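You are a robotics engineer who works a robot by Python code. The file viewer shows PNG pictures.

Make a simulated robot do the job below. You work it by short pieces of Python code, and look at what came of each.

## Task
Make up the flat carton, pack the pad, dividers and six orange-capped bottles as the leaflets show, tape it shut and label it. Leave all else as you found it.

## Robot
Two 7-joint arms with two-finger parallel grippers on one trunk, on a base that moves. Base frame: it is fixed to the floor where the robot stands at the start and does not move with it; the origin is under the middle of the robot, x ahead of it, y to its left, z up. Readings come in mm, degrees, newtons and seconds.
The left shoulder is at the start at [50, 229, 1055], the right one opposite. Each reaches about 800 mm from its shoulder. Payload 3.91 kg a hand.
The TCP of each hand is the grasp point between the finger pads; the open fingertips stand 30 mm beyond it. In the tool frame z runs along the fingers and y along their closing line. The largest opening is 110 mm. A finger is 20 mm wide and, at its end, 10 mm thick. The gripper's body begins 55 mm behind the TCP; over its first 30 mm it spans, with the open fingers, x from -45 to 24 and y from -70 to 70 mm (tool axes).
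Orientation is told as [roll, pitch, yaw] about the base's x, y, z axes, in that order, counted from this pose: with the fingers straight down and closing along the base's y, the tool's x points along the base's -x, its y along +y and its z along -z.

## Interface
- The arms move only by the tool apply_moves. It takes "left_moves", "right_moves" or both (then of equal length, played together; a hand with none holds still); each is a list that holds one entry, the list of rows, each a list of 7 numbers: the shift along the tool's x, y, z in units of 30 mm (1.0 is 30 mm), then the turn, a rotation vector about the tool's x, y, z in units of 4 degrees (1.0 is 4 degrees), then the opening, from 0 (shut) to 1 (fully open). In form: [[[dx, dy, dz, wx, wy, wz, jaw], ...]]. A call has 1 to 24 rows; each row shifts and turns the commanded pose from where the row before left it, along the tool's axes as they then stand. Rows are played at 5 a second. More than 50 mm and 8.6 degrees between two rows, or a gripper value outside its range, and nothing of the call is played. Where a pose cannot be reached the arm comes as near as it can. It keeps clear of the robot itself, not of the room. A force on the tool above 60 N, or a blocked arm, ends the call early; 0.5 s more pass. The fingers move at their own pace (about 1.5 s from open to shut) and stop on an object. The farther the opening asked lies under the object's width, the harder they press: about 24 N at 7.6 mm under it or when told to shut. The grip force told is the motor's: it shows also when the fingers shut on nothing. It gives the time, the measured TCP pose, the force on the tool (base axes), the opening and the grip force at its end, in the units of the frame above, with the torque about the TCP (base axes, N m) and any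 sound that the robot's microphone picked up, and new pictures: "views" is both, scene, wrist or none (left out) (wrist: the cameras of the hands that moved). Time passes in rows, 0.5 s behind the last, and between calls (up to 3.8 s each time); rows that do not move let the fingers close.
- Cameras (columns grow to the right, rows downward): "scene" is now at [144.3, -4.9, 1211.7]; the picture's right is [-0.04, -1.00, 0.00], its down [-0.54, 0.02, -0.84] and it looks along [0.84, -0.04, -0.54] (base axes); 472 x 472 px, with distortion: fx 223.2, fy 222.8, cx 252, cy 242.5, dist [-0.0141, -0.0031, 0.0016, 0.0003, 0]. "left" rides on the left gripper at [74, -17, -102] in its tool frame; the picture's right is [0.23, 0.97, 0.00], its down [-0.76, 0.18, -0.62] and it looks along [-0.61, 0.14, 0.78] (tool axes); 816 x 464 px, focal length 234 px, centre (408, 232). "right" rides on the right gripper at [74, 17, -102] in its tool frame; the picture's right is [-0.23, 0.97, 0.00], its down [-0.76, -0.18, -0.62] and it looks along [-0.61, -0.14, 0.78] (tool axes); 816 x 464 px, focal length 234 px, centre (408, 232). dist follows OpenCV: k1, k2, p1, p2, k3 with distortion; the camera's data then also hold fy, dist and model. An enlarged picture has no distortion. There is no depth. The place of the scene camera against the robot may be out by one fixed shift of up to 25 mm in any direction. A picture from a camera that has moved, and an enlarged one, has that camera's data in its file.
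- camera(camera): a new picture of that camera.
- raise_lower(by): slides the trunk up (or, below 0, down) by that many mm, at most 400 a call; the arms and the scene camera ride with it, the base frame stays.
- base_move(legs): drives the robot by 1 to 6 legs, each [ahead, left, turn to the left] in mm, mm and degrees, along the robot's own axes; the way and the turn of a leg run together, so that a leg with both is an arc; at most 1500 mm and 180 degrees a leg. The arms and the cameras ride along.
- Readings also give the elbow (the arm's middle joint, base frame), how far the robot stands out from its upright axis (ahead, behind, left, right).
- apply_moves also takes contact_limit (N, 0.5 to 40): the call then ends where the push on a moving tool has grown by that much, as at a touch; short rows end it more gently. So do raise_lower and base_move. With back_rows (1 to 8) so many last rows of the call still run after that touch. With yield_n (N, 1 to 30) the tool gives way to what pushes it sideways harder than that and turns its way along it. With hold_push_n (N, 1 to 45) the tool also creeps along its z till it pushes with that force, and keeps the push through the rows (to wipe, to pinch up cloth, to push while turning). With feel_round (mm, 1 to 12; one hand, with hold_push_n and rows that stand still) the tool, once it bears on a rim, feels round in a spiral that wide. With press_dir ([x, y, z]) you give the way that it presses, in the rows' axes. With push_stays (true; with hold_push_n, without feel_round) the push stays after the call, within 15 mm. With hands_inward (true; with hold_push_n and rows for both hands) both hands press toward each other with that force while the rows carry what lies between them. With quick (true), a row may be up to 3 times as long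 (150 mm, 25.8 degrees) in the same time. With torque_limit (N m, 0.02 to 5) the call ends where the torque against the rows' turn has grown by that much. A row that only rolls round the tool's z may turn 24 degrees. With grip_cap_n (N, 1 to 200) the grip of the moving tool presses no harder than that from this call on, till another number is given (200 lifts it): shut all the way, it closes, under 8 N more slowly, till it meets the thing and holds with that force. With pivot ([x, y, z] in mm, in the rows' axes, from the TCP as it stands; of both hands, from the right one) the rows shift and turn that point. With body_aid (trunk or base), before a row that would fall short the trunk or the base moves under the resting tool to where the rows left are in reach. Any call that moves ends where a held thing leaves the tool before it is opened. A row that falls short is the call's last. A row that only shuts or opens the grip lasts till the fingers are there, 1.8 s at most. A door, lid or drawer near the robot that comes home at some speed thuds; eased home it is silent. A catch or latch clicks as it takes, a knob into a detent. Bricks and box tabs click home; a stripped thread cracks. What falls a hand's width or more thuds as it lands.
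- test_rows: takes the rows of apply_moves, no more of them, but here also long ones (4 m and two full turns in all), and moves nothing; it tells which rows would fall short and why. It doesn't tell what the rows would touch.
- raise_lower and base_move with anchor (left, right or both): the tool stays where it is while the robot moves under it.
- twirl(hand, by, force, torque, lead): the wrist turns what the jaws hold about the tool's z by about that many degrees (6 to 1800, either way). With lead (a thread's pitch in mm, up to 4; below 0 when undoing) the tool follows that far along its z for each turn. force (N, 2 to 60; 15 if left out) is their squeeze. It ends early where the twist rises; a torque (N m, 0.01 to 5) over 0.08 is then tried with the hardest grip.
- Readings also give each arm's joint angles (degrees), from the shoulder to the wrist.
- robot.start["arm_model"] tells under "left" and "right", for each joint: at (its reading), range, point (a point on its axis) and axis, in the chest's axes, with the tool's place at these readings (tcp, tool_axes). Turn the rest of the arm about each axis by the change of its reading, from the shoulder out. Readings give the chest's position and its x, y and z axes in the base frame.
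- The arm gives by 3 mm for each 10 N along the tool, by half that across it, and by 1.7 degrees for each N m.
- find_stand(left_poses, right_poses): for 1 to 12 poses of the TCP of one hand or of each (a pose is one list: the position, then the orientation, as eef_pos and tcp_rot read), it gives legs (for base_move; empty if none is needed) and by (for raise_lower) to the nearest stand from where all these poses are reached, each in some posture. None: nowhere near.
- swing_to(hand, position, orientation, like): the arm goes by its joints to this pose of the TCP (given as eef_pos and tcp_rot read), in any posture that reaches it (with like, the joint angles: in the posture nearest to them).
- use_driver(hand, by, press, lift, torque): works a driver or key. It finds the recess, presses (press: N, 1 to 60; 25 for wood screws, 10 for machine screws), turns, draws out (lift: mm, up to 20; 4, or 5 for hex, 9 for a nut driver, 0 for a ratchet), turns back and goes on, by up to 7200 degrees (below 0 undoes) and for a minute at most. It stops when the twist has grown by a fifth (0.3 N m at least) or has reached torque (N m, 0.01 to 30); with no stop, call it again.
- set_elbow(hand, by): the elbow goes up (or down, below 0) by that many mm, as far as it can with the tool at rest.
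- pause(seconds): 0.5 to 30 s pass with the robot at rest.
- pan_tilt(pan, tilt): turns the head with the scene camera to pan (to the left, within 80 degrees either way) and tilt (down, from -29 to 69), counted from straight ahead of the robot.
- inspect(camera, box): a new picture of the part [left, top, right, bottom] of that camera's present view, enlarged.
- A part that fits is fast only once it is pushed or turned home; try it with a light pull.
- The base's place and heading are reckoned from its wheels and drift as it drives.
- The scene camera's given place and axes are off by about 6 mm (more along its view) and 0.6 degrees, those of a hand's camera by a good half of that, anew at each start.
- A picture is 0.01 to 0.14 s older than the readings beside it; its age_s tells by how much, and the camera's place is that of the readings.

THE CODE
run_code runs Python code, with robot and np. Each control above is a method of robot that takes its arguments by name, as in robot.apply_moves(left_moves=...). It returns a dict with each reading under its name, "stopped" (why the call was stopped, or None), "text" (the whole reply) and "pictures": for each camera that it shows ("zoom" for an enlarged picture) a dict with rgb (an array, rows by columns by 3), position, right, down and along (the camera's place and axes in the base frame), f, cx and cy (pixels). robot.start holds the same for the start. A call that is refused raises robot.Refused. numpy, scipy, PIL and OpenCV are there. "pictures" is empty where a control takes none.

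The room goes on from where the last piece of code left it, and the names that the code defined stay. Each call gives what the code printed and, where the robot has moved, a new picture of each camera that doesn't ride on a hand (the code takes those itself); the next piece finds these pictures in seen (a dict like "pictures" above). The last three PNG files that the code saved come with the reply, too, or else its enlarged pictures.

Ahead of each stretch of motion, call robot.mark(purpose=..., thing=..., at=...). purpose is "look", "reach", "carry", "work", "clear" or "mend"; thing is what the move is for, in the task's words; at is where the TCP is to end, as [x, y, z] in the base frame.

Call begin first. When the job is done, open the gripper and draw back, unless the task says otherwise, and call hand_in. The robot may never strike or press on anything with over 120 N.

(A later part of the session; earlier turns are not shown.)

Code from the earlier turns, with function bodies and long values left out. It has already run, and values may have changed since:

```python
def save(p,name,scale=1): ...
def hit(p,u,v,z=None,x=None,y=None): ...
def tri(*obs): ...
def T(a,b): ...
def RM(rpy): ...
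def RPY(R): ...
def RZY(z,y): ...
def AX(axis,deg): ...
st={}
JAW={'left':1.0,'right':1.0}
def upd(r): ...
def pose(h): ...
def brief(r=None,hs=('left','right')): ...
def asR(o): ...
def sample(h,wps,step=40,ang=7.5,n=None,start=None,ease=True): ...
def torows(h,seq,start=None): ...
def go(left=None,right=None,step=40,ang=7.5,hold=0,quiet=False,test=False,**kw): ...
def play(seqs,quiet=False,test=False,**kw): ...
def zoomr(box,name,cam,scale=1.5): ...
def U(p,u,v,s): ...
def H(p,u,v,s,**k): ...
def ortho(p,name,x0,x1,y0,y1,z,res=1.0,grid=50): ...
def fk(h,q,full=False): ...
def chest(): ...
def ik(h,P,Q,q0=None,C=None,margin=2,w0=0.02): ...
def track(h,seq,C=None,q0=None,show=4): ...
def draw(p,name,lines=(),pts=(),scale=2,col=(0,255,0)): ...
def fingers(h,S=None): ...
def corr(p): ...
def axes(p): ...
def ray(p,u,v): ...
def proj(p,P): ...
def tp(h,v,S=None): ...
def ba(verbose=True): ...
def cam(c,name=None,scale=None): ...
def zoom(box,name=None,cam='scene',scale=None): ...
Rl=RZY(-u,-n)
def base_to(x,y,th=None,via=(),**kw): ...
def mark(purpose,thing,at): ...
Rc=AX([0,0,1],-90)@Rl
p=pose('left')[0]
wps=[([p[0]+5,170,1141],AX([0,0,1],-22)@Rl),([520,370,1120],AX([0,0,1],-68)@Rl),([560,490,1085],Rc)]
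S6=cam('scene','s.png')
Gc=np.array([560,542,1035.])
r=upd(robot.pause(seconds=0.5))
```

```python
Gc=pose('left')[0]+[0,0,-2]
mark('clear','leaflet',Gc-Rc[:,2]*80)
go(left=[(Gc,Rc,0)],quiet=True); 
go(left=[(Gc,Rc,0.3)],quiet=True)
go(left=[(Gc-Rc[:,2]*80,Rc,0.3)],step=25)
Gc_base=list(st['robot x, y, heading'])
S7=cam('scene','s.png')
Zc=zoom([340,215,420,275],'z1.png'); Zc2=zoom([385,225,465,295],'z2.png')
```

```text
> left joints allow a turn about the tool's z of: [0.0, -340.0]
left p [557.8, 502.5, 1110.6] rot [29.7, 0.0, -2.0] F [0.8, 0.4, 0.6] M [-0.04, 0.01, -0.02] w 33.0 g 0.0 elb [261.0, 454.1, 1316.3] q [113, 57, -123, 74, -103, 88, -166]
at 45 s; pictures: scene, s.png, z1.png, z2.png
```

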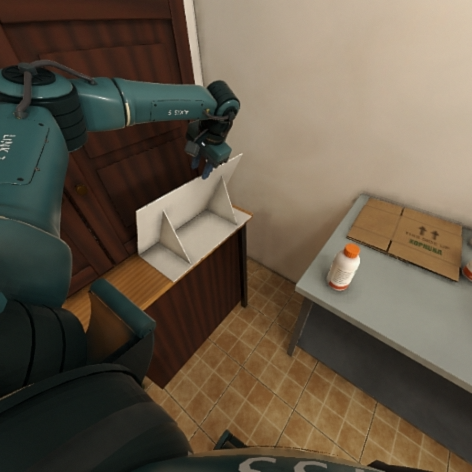

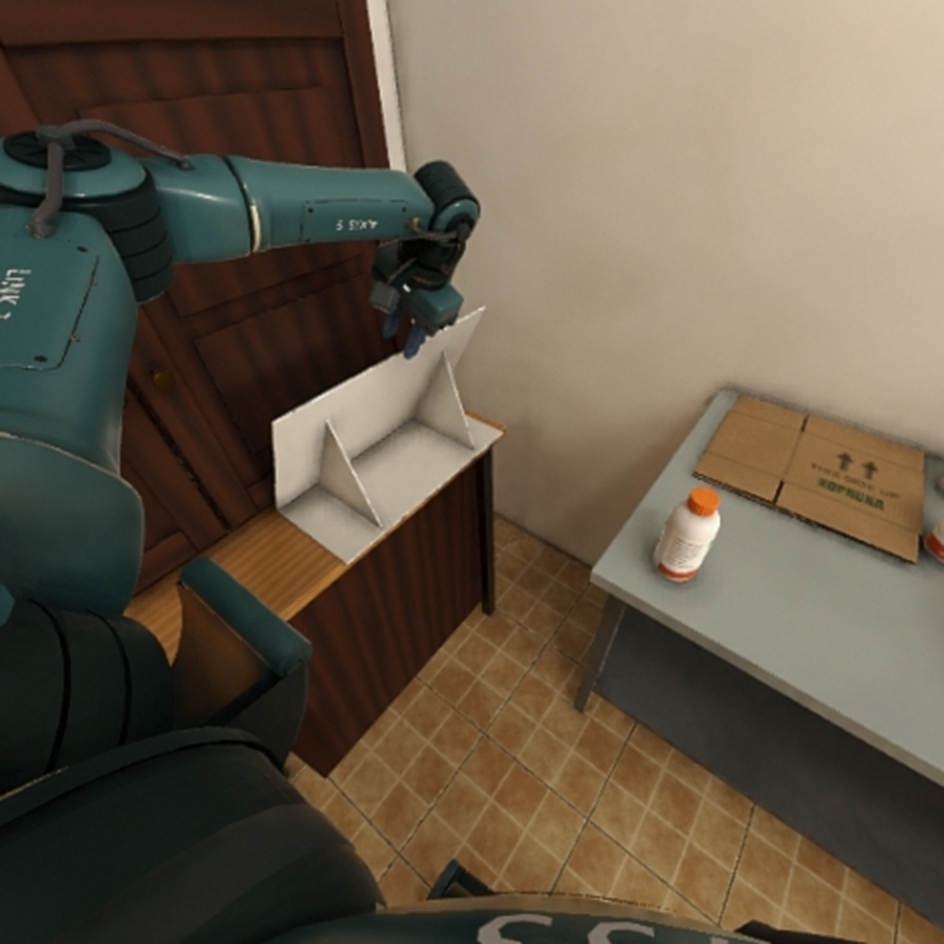

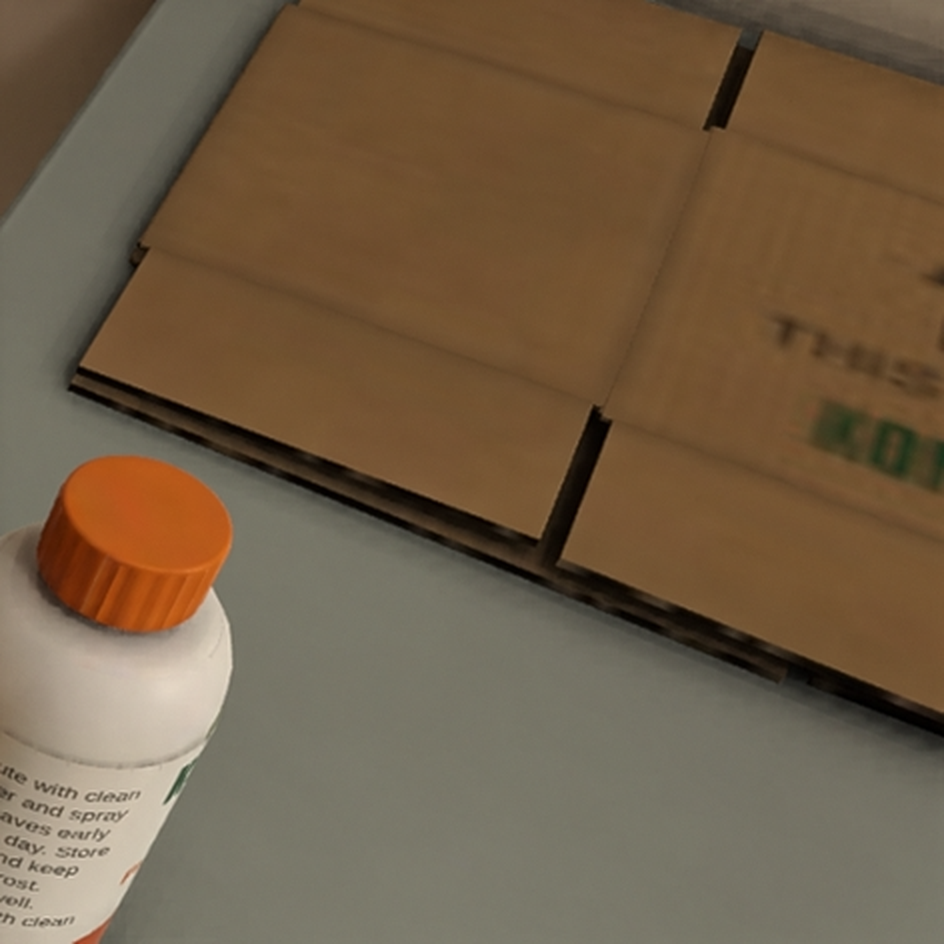

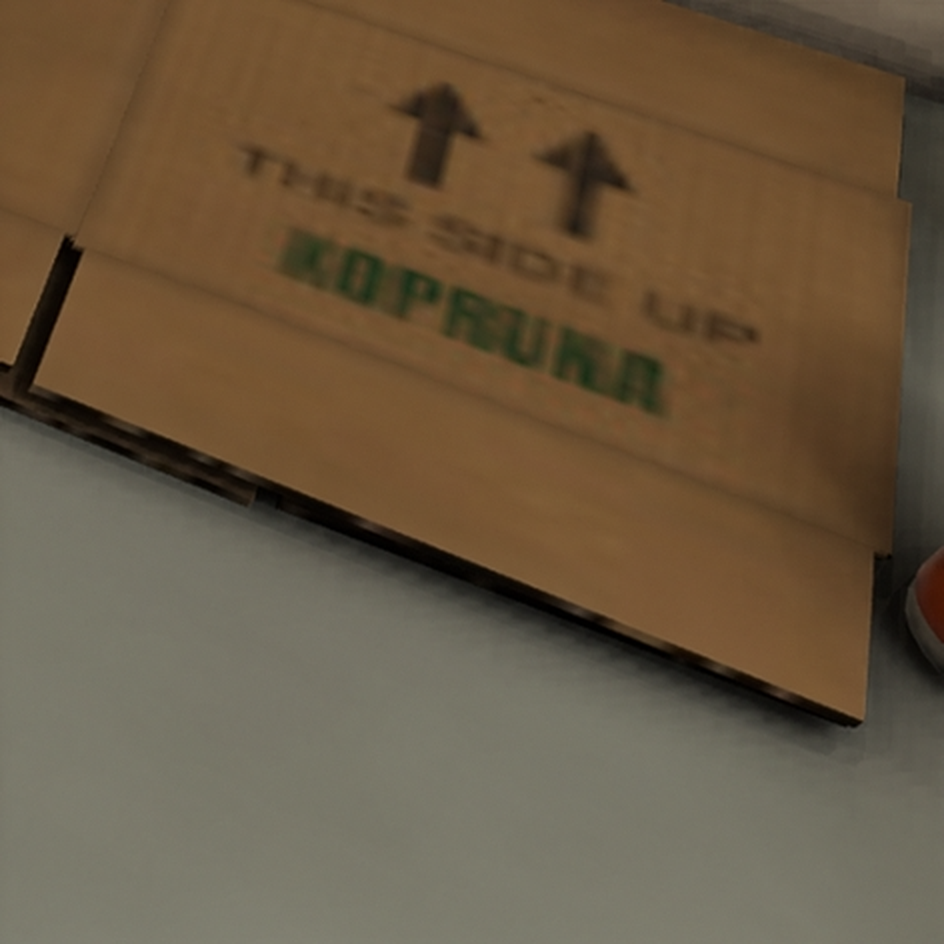

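```python
mark('reach','flat carton',[900,88,900])
go(left=[([570,420,1150],[15,0,20],0.5),([625,138,1090],[0,0,89],0.75)],right=[([520,-225,1110],[0,0,-91],0.75)],step=45,ang=8)
upd(robot.pan_tilt(pan=0,tilt=45))
base_to(290,-75,0)
S8=cam('scene','s.png'); L5=cam('left','l.png'); R5=cam('right','r.png')
```

```text
> left joints allow a turn about the tool's z of: [120.0, -230.0]
  > right joints allow a turn about the tool's z of: [210.0, -130.0]
left p [624.7, 138.0, 1091.1] rot [-0.3, 0.0, 89.0] F [-0.1, 1.3, 0.2] M [-0.04, 0.0, 0.01] w 82.9 g 0.1 elb [372.3, 301.8, 1310.3] q [103, 22, -110, 62, -72, 83, -54]
right p [518.8, -224.9, 1109.2] rot [0.0, -0.1, -90.9] F [-0.1, 0.5, -0.1] M [-0.02, -0.01, 0.02] w 82.7 g 0.1 elb [324.2, -448.2, 1260.8] q [92, 43, -84, 96, -88, 97, -36]
left p [884.7, 86.0, 1090.7] rot [0.0, 0.1, 89.0] F [0.9, 0.4, 0.0] M [-0.02, -0.01, -0.02] w 82.9 g 0.1 elb [632.2, 251.8, 1311.2] q [103, 22, -110, 62, -72, 83, -54]
right p [779.3, -277.4, 1107.3] rot [0.1, 0.0, -90.6] F [0.3, 0.3, -0.1] M [0.03, 0.0, 0.01] w 82.7 g 0.2 elb [584.2, -504.2, 1256.9] q [92, 43, -84, 96, -88, 97, -37]
base [291.0, -79.1, 0.1] chest [294.2, -77.8, 1250.3]
at 51 s; pictures: scene, s.png, l.png, r.png
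```

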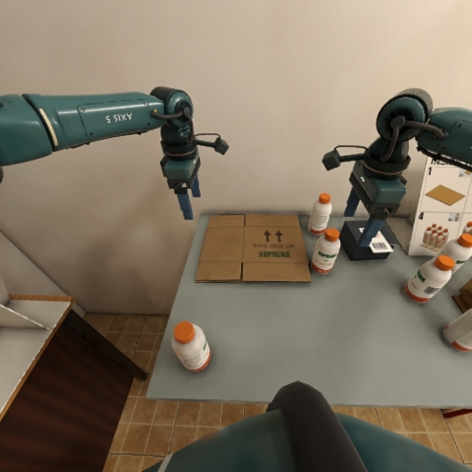

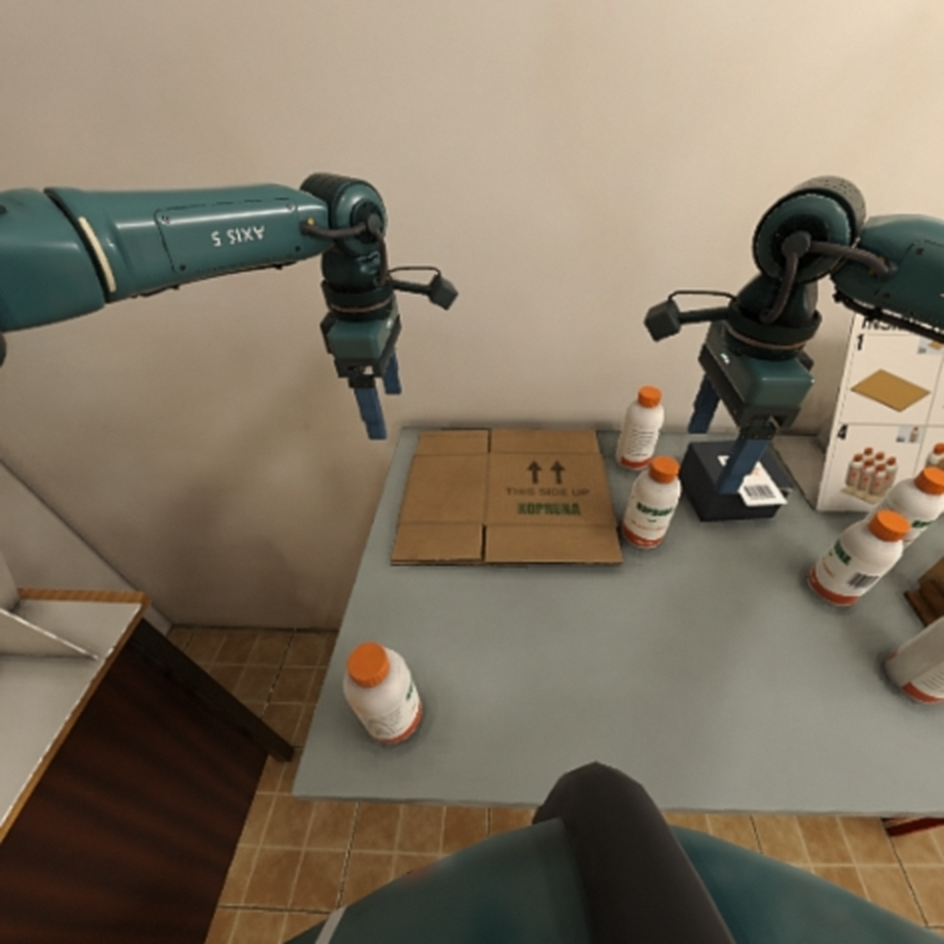

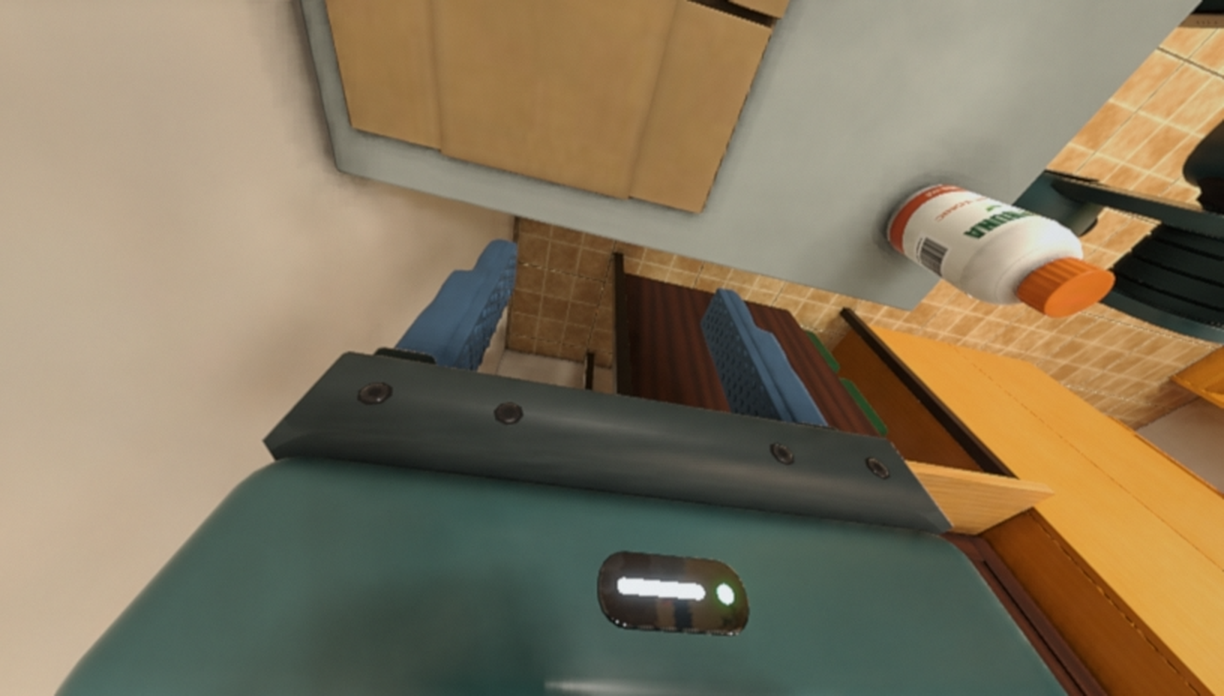

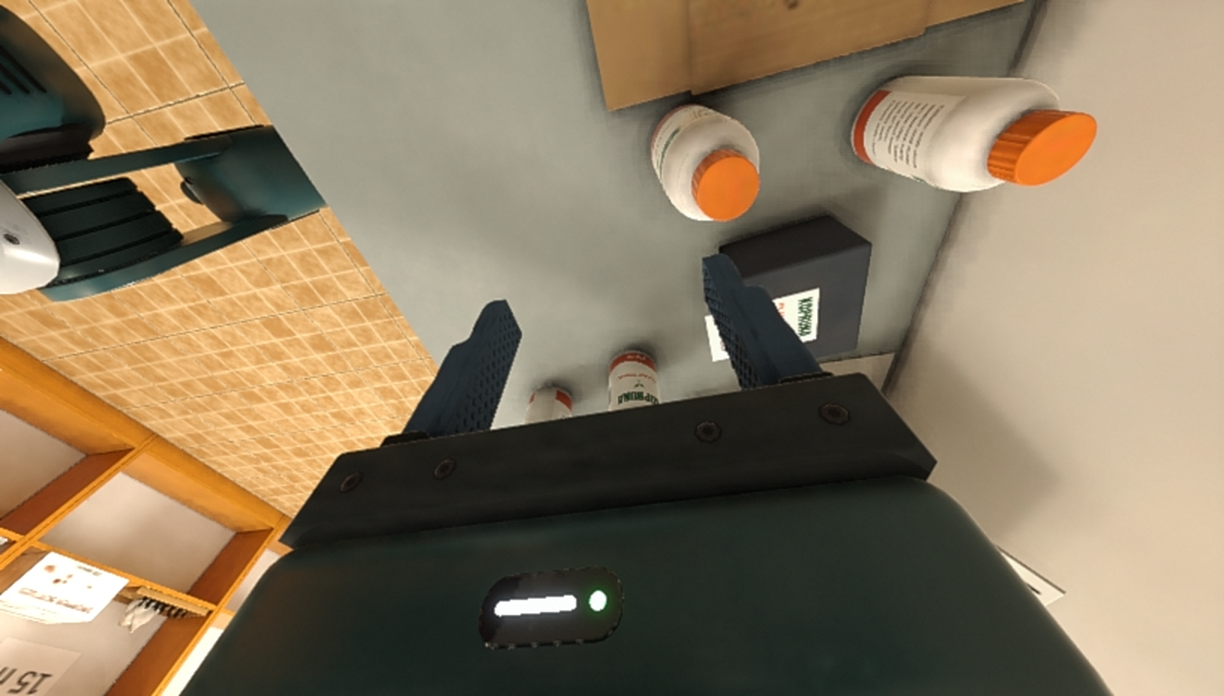

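```python
Za=zoom([185,205,345,300],'z1.png')
print('L crease',H(L5,628,198,1.5,z=867),H(L5,441,154,1.5,z=867),'corner',H(L5,699,212,1.5,z=867))
print('R crease',H(R5,692,94,1.5,z=872),H(R5,925,36,1.5,z=872),'corner',H(R5,608,111,1.5,z=872))
print('A',tri(U(L5,1078,292,1.5),U(S8,368,657,2)),'B',tri(U(R5,727,188,1.5),U(S8,665,465,2)),'C',tri(U(R5,1057,150,1.5),U(S8,651,392,2)))
print('table FL',tri(U(L5,911,308,1.5),U(S8,293,795,2)),'BL',H(L5,337,168,1.5,z=860))
print('wheel',H(R5,326,206,1.5,z=100),H(R5,272,125,1.5,z=100))
```

```text
L crease [867.2  99.9 867. ] [1025.3   98.5  867. ] corner [801.7  98.2 867. ]
R crease [ 857.1 -233.7  872. ] [1023.1 -237.9  872. ] corner [ 791.  -229.4  872. ]
A (array([ 601. ,   60.6, 1004. ]), [1.1, 1.1]) B (array([ 848.8, -266. , 1006.8]), [1.7, 1.7]) C (array([1006.6, -284. , 1012.4]), [1.4, 1.4])
table FL (array([524.8, 153.2, 853.8]), [1.3, 1.3]) BL [1116.2  130.   860. ]
wheel [-119.7 -323.   100. ] [-109.2 -110.7  100. ]
at 51 s; pictures: z1.png
```

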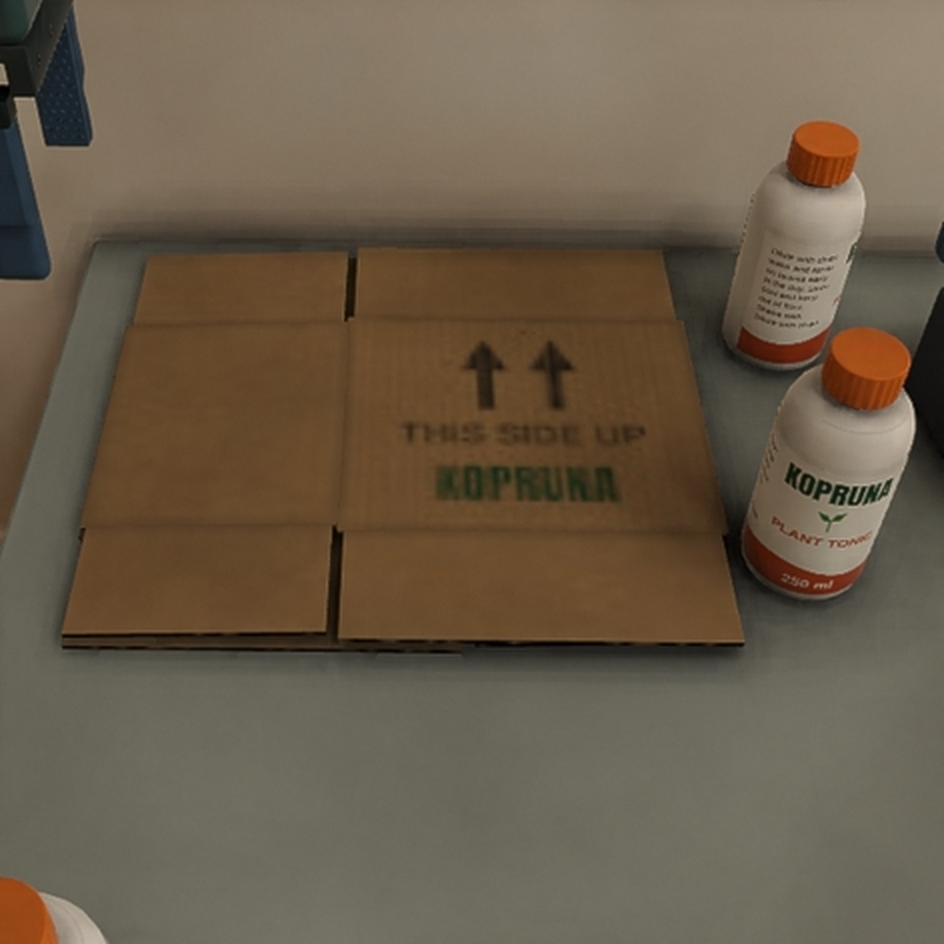

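```python
Rl=RM([0,0,89]); Rr=RM([0,0,-91])
mark('reach','flat carton',[905,89,897])
go(left=[([903,89,935],Rl,0.55),([903,89,908],Rl,0.55)],step=35)
r=go(left=[([903,89,885],Rl,0.55)],step=3,contact_limit=3)
```

```text
> left joints allow a turn about the tool's z of: [110.0, -240.0]
left p [903.6, 88.3, 909.1] rot [0.0, 0.0, 89.0] F [0.3, 0.5, -0.3] M [0.0, 0.0, 0.0] w 60.9 g 0.1 elb [646.8, 207.4, 1204.5] q [82, 13, -111, 43, -78, 69, -62]
STOPPED: stopped in row 6 (left hand): the force on the tool changed by as much as was asked; the commanded pose now lies on the row's line, as far along as the tool got
  > left joints allow a turn about the tool's z of: [110.0, -240.0]
  > stopped in row 6 (left hand): the force on the tool changed by as much as was asked; the commanded pose now lies on the row's line, as far along as the tool got
left p [901.6, 89.7, 898.0] rot [0.0, 0.0, 89.0] F [0.1, -0.6, -0.3] M [-0.03, 0.03, 0.01] w 60.9 g 0.1 elb [646.4, 208.7, 1194.8] q [81, 13, -112, 42, -78, 68, -63]
at 55 s; pictures: scene
```

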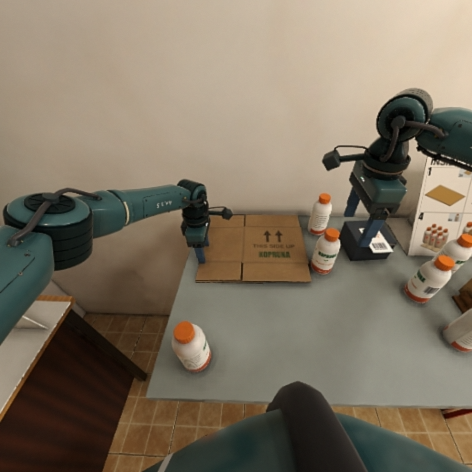

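```python
mark('work','flat carton',[745,131,897])
p=pose('left')[0]
r=go(left=[(p,Rl),(p,Rl),(p,Rl),(p+[-8,12,0],Rl),(p+[-40,25,0],Rl)],step=8,hold_push_n=7)
S9=cam('scene','s.png')
```

```text
> left joints allow a turn about the tool's z of: [110.0, -230.0]
left p [863.1, 113.2, 898.1] rot [-0.2, 0.3, 89.1] F [1.5, -1.6, 5.5] M [-0.06, 0.03, 0.05] w 60.3 g 0.0 elb [634.0, 263.5, 1213.1] q [84, 24, -114, 61, -82, 64, -54]
at 57 s; pictures: scene, s.png
```

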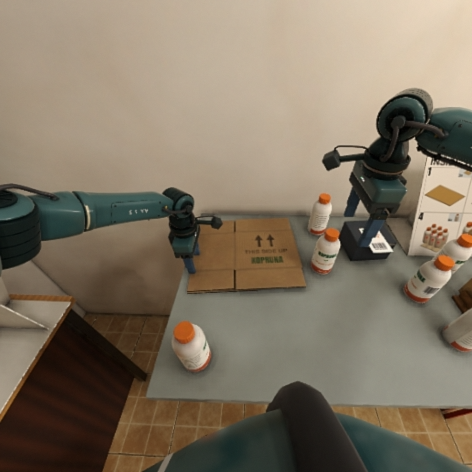

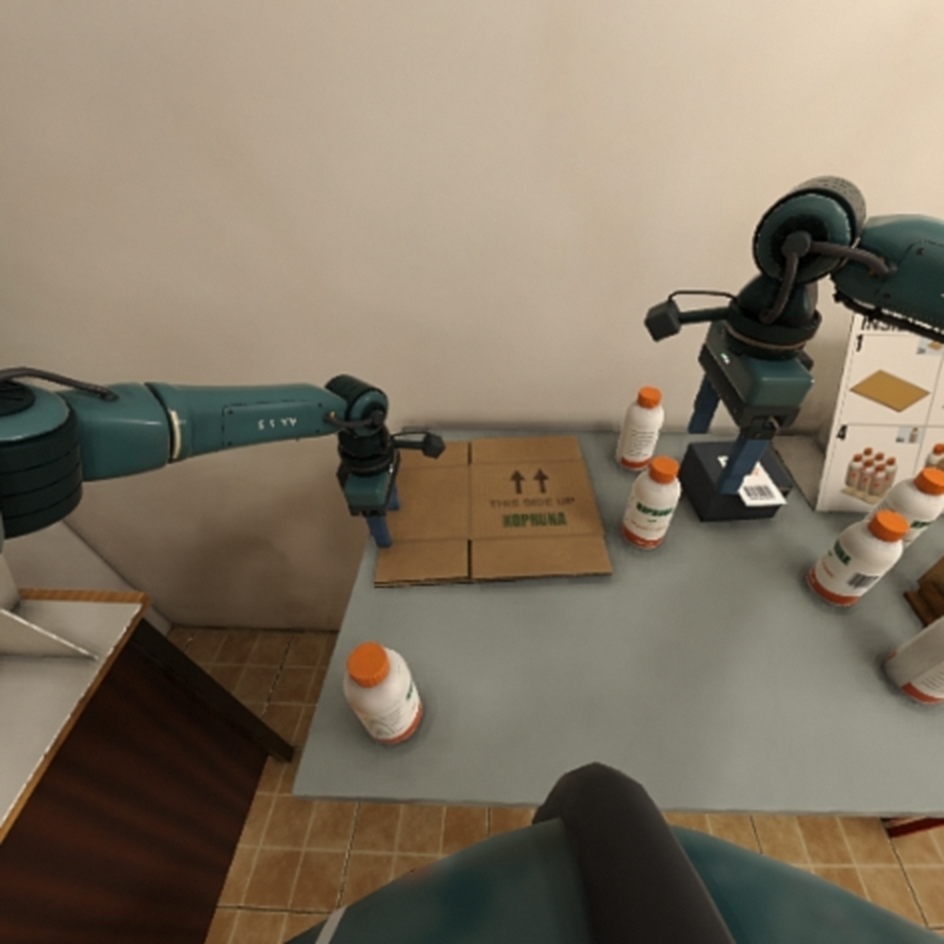

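```python
a,b=H(S9,376,582,2,z=867),H(S9,611,572,2,z=872); print(a,b,np.degrees(np.arctan2(b[0]-a[0],a[1]-b[1])))
p=pose('left')[0]
r=go(left=[(p,Rl),(p,Rl),(p+[-70,12,0],RM([0,0,83]))],step=8,hold_push_n=13)
S9=cam('scene','s.png')
```

```text
[766.7 115.5 867. ] [ 778.6 -206.2  872. ] 2.1037462041433357
  > left joints allow a turn about the tool's z of: [120.0, -220.0]
left p [795.0, 124.7, 897.1] rot [-0.3, -0.1, 83.1] F [4.4, -1.1, 12.6] M [-0.11, 0.03, 0.16] w 60.2 g 0.0 elb [611.9, 313.3, 1233.5] q [88, 35, -117, 84, -89, 61, -47]
at 60 s; pictures: scene, s.png
```

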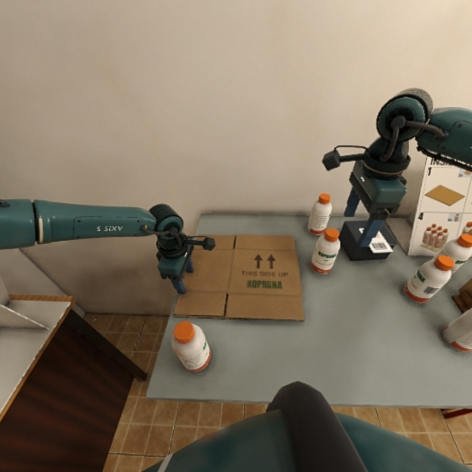

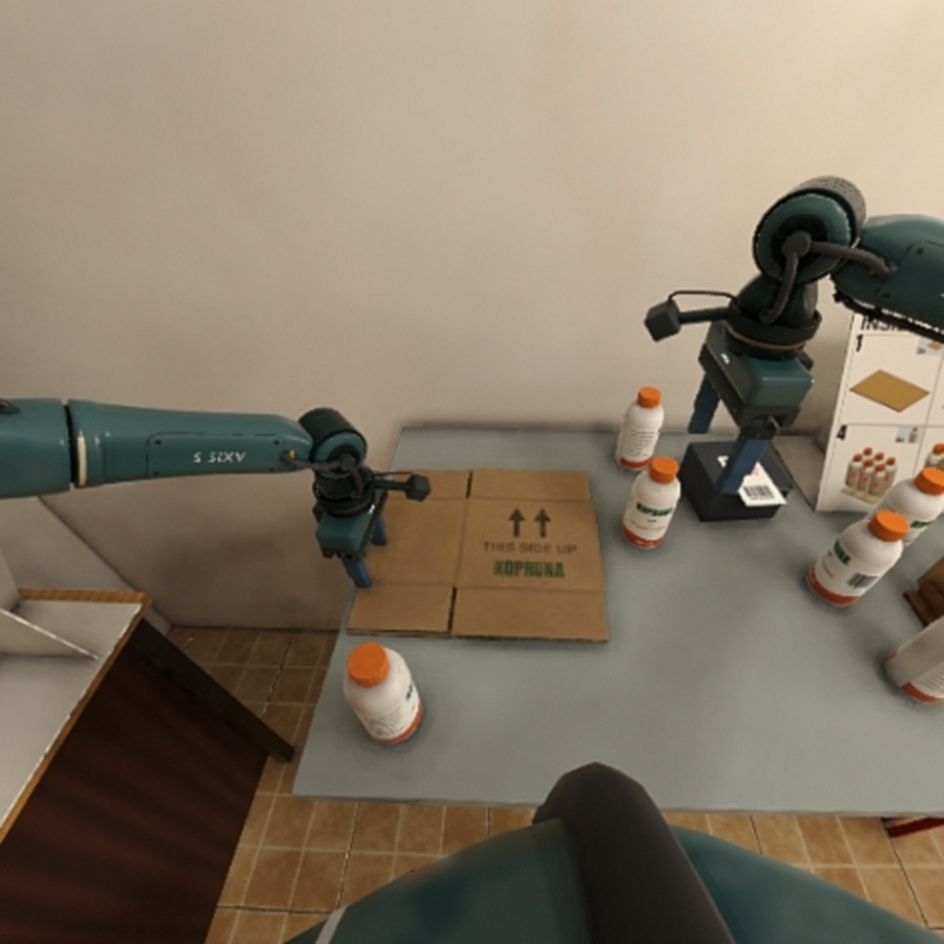

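```python
a,b=H(S9,348,629,2,z=866),H(S9,608,639,2,z=870); print(a,b,np.degrees(np.arctan2(b[0]-a[0],a[1]-b[1])))
p=pose('left')[0]; dx=645-a[0]
r=go(left=[(p+[dx,5,0],RM([0,0,84]))],step=8,hold_push_n=13)
p=pose('left')[0]
mark('reach','flat carton',[750,165,880])
go(left=[(p+[0,2,14],RM([0,0,85])),([750,165,918],Rl)],right=[([750,-228,1020],Rr,0.55)],step=25)
S9=cam('scene','s.png'); Za=zoom([160,240,330,350],'z1.png'); L6=cam('left','l.png')
```

```text
[698.5 137.4 866. ] [ 682.3 -186.4  870. ] -2.863127474712809
  > left joints allow a turn about the tool's z of: [130.0, -210.0]
left p [741.6, 131.9, 897.2] rot [-0.3, 0.1, 83.5] F [5.6, -1.0, 13.1] M [-0.12, 0.09, 0.04] w 60.1 g 0.0 elb [589.4, 342.7, 1237.8] q [89, 41, -120, 98, -95, 60, -38]
  > left joints allow a turn about the tool's z of: [130.0, -210.0]
  > right joints allow a turn about the tool's z of: [200.0, -140.0]
left p [745.4, 166.0, 912.7] rot [0.8, -0.2, 89.2] F [-0.8, -0.7, -0.1] M [-0.05, -0.03, 0.01] w 60.8 g 0.1 elb [572.4, 365.9, 1242.2] q [91, 46, -119, 98, -93, 63, -39]
right p [749.1, -228.0, 1020.1] rot [0.0, -0.3, -90.9] F [0.4, 0.1, 0.5] M [-0.02, 0.0, -0.02] w 60.5 g 0.1 elb [596.7, -488.3, 1219.8] q [83, 39, -88, 102, -96, 89, -26]
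at 63 s; pictures: scene, s.png, z1.png, l.png
```

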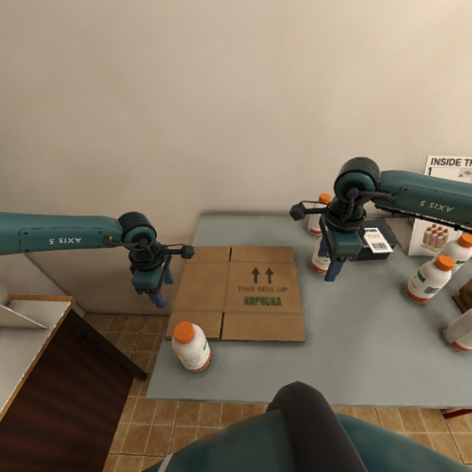

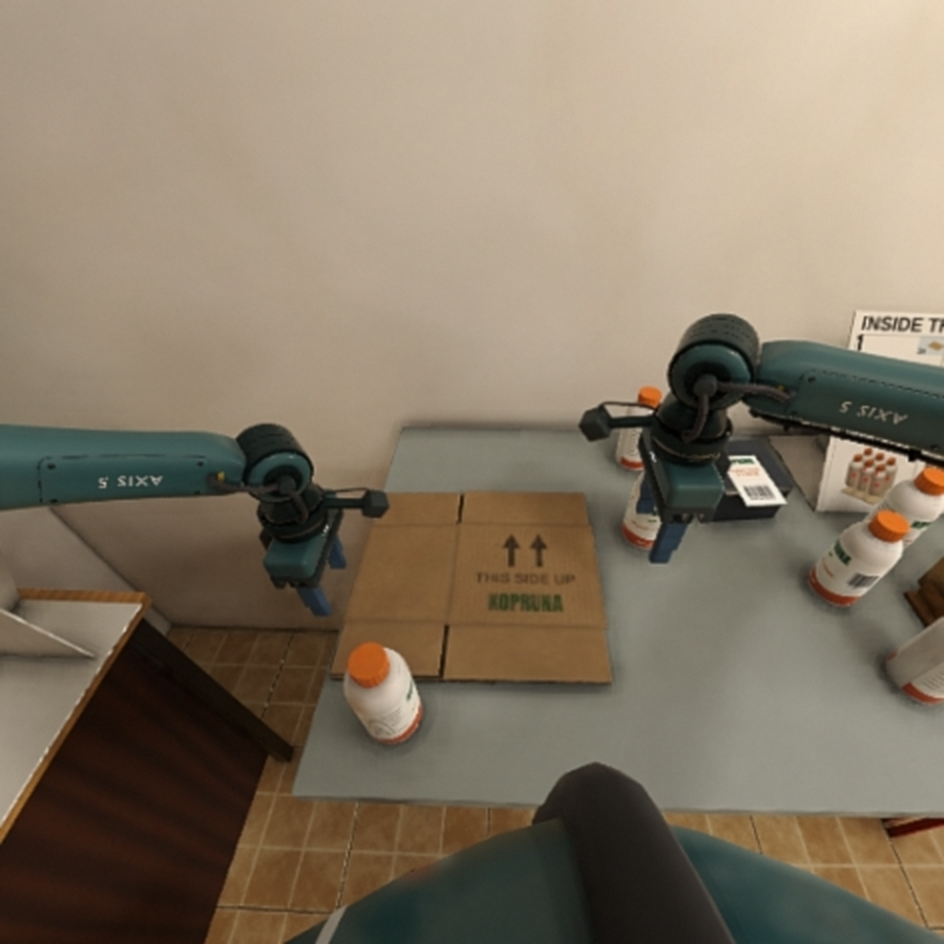

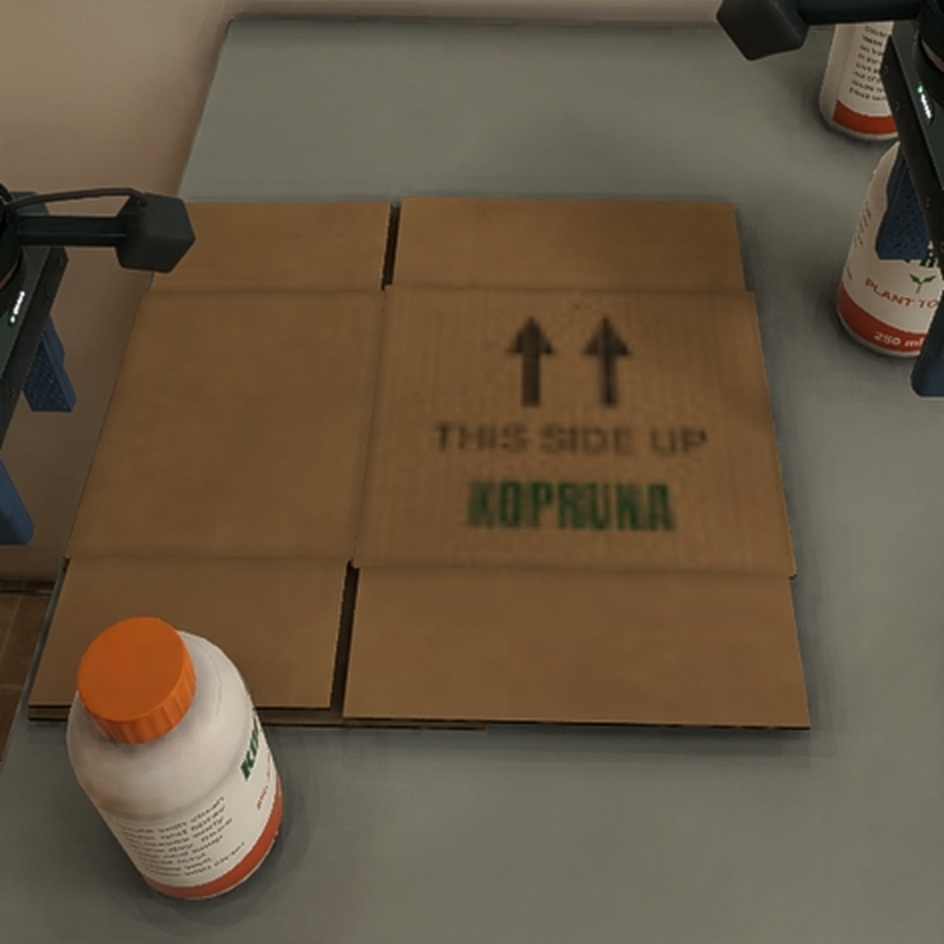

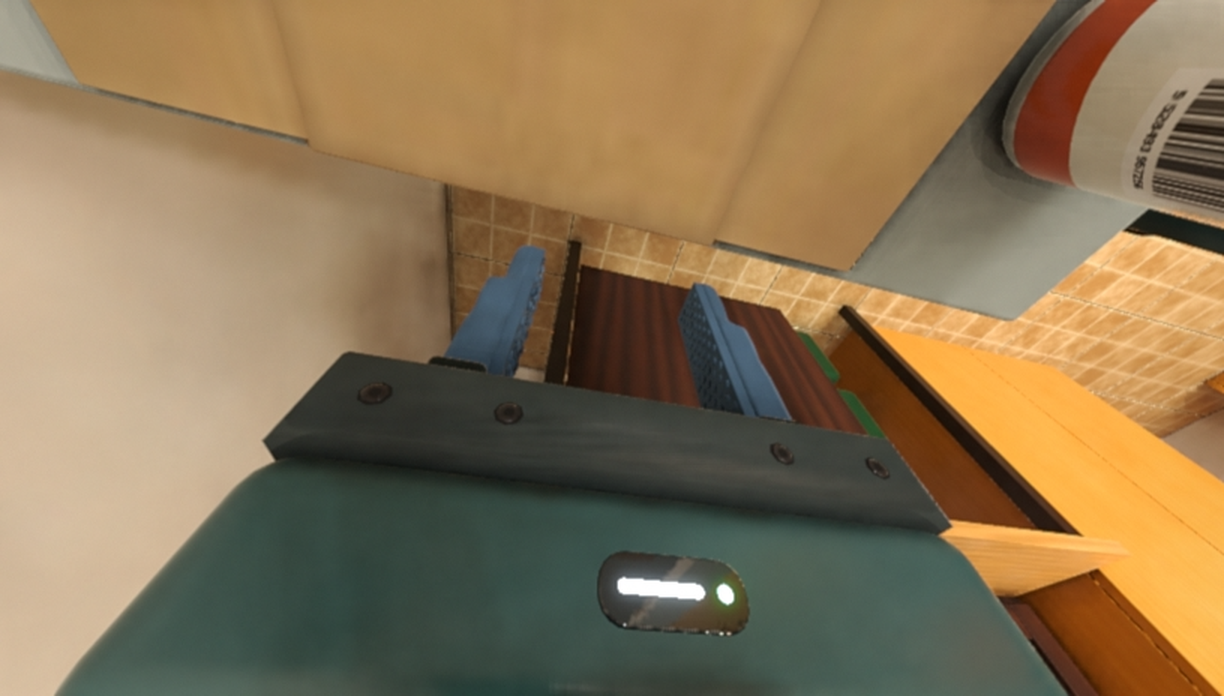

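```python
print('L',H(L6,713,244,1.5,z=867),H(L6,310,147,1.5,z=867),H(Za,65,557,2,z=867),H(Za,146,292,2,z=867))
print('R',H(Za,796,575,2,z=870),H(Za,753,292,2,z=870))
print('M',H(Za,353,565,2,z=872),H(Za,385,290,2,z=872))
CMD={}
def go(left=None,right=None,step=40,ang=7.5,hold=0,quiet=False,test=False,cont=False,**kw):
    W={h:w for h,w in(('left',left),('right',right)) if w is not None}
    S={h:(CMD[h] if (cont is True or cont==h) and h in CMD else pose(h)) for h in W}
    n=max(len(sample(h,w,step,ang,start=S[h])) for h,w in W.items())
    seqs={h:sample(h,w,step,ang,n,start=S[h]) for h,w in W.items()}
    for h in seqs: seqs[h]+= [seqs[h][-1]]*hold
    return play(seqs,quiet=quiet,test=test,starts=S,**kw)
def play(seqs,quiet=False,test=False,starts=None,cont=False,**kw):
    S=starts or {h:(CMD[h] if (cont is True or cont==h) and h in CMD else pose(h)) for h in seqs}
    rows={h:torows(h,s,S[h]) for h,s in seqs.items()}; n=len(next(iter(rows.values())))
    if test:
        k=int(np.ceil(n/24)); rr={h+'_moves':[torows(h,s[::-1][::k][::-1],S[h])] for h,s in seqs.items()}
        r=robot.test_rows(**rr); print(r['text']); return r
    nc=int(np.ceil(n/24)); sz=int(np.ceil(n/nc))
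    for i in range(0,n,sz):
        r=upd(robot.apply_moves(**{h+'_moves':[rw[i:i+sz]] for h,rw in rows.items()},**kw))
        for h in rows: JAW[h]=rows[h][min(i+sz,n)-1][6]; CMD[h]=seqs[h][min(i+sz,n)-1][:2]
        if r['stopped']: break
    if r['stopped'] or 'hold_push_n' in kw or 'yield_n' in kw:
        for h in rows:
            p,R=pose(h); F=R.T@np.array(st[h+'_contact_force'])
            CMD[h]=(p-R@(F*[.15,.15,.3]),R)
    if not quiet: brief(r,list(rows))
    return r
def brief(r=None,hs=('left','right')):
    if r is not None:
        if r.get('stopped'): print('STOPPED:',r['stopped'][:110])
        known=('time_s','left_','right_','trunk','robot x','stands','chest','head','stopped in','left joints allow','right joints allow')
        for l in r['text'].split('\n'):
            if l.strip() and not l.startswith(known): print('  >',l)
    for h in hs:
        print(h,'p',st[h+'_eef_pos'],'rot',st[h+'_tcp_rot'],'F',st[h+'_contact_force'],'M',st[h+'_moment'],'w',st[h+'_width'],'g',st[h+'_gripper_force'],'elb',np.round(st[h+'_elbow']).astype(int).tolist(),'q',np.round(st[h+'_joint angles']).astype(int).tolist())
Rl=RM([0,0,88]); Rr=RM([0,0,-92])
go(left=[([765,176,882],Rl,0.65)],right=[([750,-212,930],Rr,0.55),([750,-210,900],Rr,0.55)],step=30)
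r=go(right=[([750,-210,880],Rr)],step=3,contact_limit=3)
```

```text
L [707.5 142.7 867. ] [863.2 138.9 867. ] [708.8 145.9 867. ] [866.7 141.2 867. ]
R [ 697.3 -187.6  870. ] [ 863.2 -191.8  870. ]
M [701.8  12.7 872. ] [863.5   9.3 872. ]
left p [765.4, 177.3, 882.0] rot [-0.1, -0.1, 87.9] F [-0.4, -0.2, 1.2] M [-0.01, 0.01, -0.04] w 71.4 g 0.0 elb [581, 352, 1226] q [87, 44, -119, 90, -93, 59, -44]
right p [750.2, -209.6, 898.0] rot [-0.2, 0.2, -91.8] F [-0.3, -0.1, 0.8] M [0.02, -0.01, -0.04] w 60.5 g 0.1 elb [597, -462, 1162] q [71, 34, -94, 93, -107, 77, -26]
STOPPED: stopped in row 5 (right hand): the force on the tool changed by as much as was asked; the commanded pose now l
right p [750.3, -211.9, 889.2] rot [-0.1, 0.2, -91.8] F [0.0, 0.0, 1.0] M [-0.04, -0.01, 0.0] w 60.4 g 0.1 elb [597, -457, 1158] q [70, 33, -94, 93, -107, 76, -26]
at 66 s; pictures: scene
```

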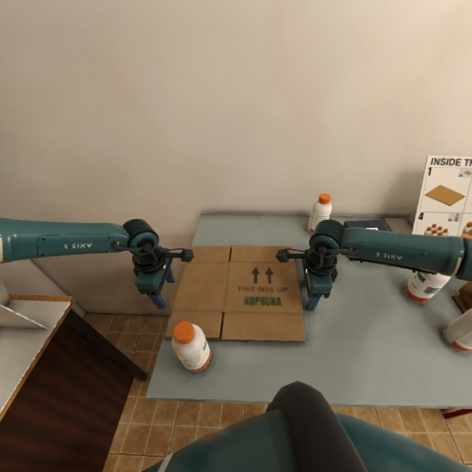

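```python
ZT=859.2
mark('work','flat carton',[755,-176,891])
r=go(right=[([750,-205,890.7],Rr),([752,-182,890.7],Rr)],step=8,quiet=True)
r=go(right=[([752,-168,890.7],Rr)],step=2,contact_limit=8,cont=True)
brief(None,['left'])
Za=zoom([150,240,330,350],'z1.png')
```

```text
STOPPED: stopped in row 7 (right hand): the force on the tool changed by as much as was asked; the commanded pose now l
right p [751.6, -174.0, 891.4] rot [0.0, -0.6, -92.5] F [-0.5, -0.8, -0.7] M [-0.01, 0.02, 0.01] w 60.7 g 0.1 elb [612, -428, 1152] q [71, 27, -94, 90, -108, 78, -22]
left p [765.9, 178.8, 881.0] rot [0.0, -0.7, 87.7] F [-0.2, 1.6, 0.5] M [0.02, 0.02, -0.06] w 71.4 g 0.0 elb [581, 352, 1226] q [87, 44, -119, 90, -94, 59, -44]
at 69 s; pictures: scene, z1.png
```

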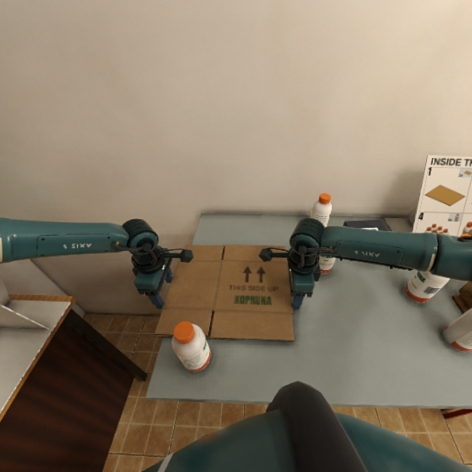

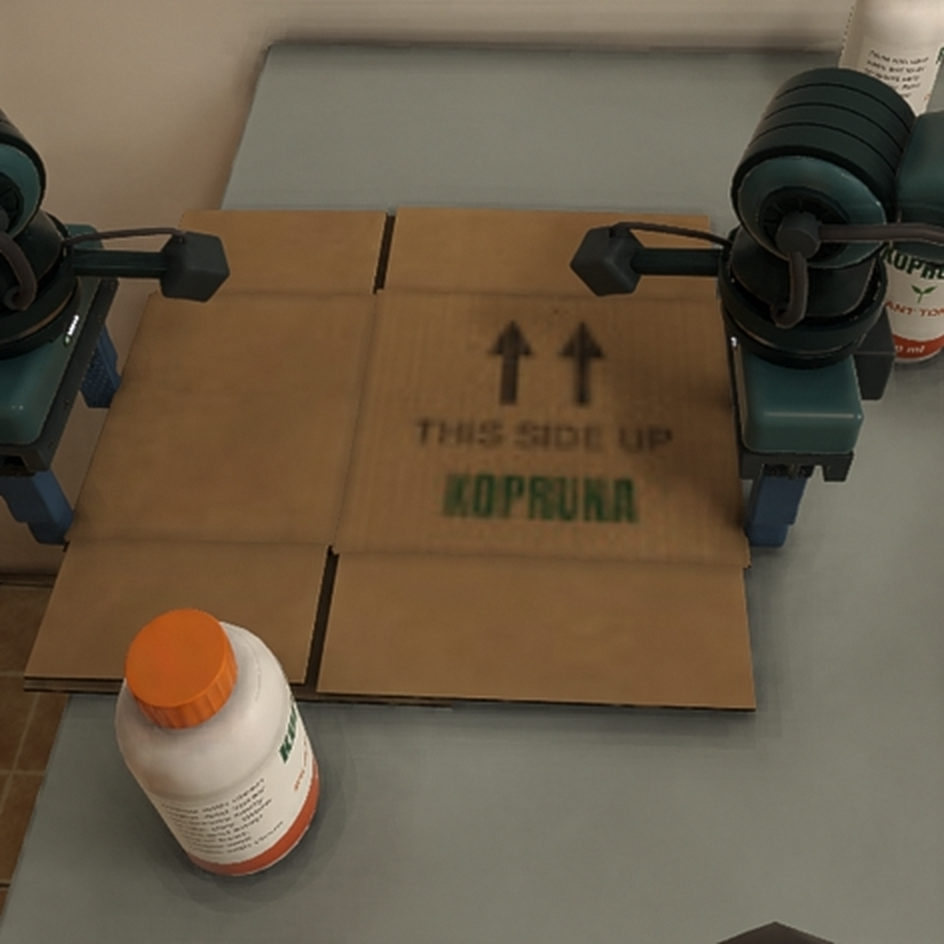

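```python
mark('work','flat carton',[757,-30,1010])
r=go(right=[([752,-170,891.5],Rr),([752,-168.5,896],Rr),([752,-165,910],Rr)],step=3,contact_limit=30)
brief(None,['left'])
Za=zoom([150,240,330,350],'z1.png')
```

```text
right p [754.7, -168.7, 908.5] rot [-0.2, -0.7, -92.1] F [-0.2, -8.0, 0.3] M [-0.23, 0.04, -0.07] w 60.8 g 0.2 elb [617, -426, 1159] q [72, 27, -93, 90, -106, 80, -22]
left p [765.5, 182.5, 879.6] rot [0.0, -1.2, 87.9] F [0.4, 9.1, -0.8] M [0.14, 0.05, -0.06] w 71.4 g 0.3 elb [582, 355, 1230] q [87, 44, -119, 90, -94, 60, -44]
at 72 s; pictures: scene, z1.png
```

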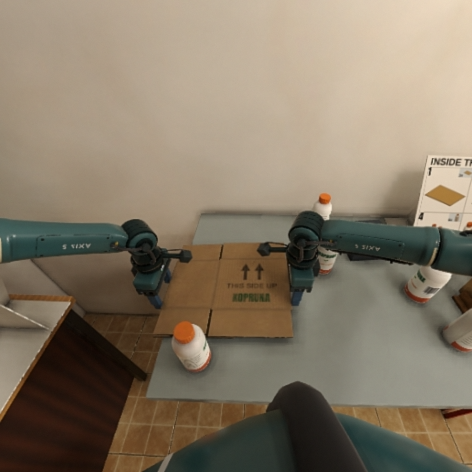

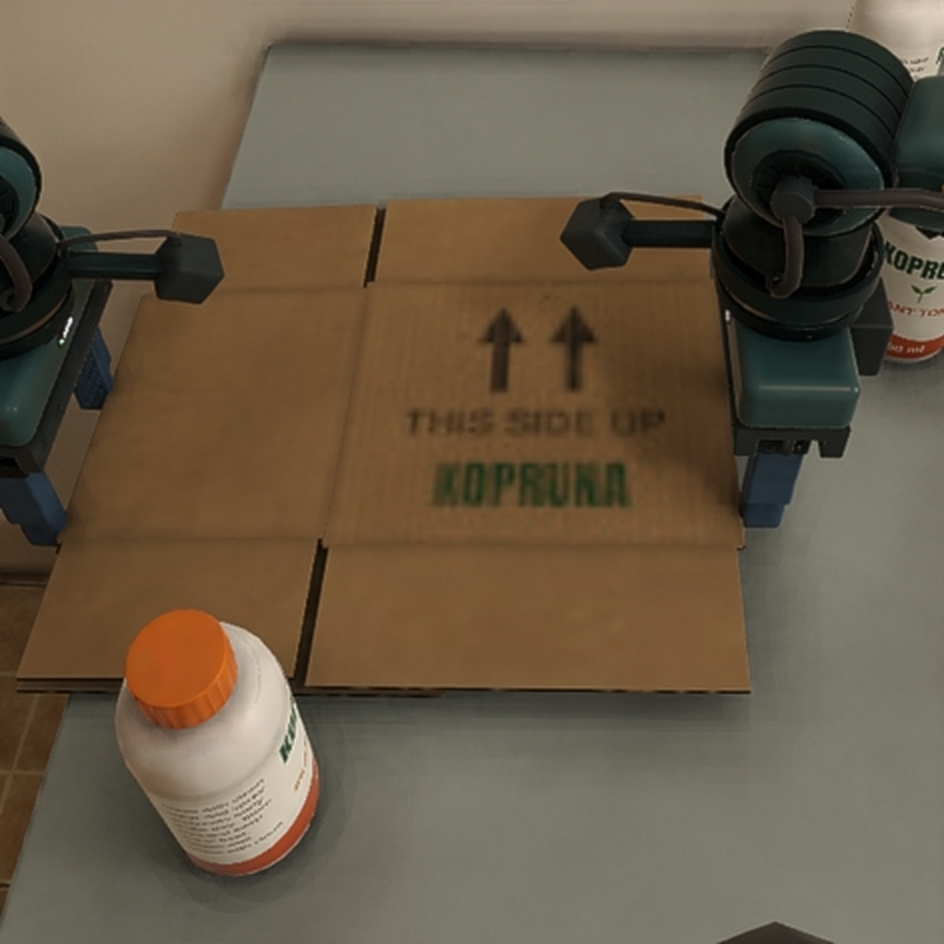

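```python
Za=zoom([150,305,230,365],'z1.png'); Zb=zoom([215,305,300,365],'z2.png'); Zc=zoom([430,0,816,220],'z3.png',cam='left')
```

```text
at 72 s; pictures: z1.png, z2.png, z3.png
```

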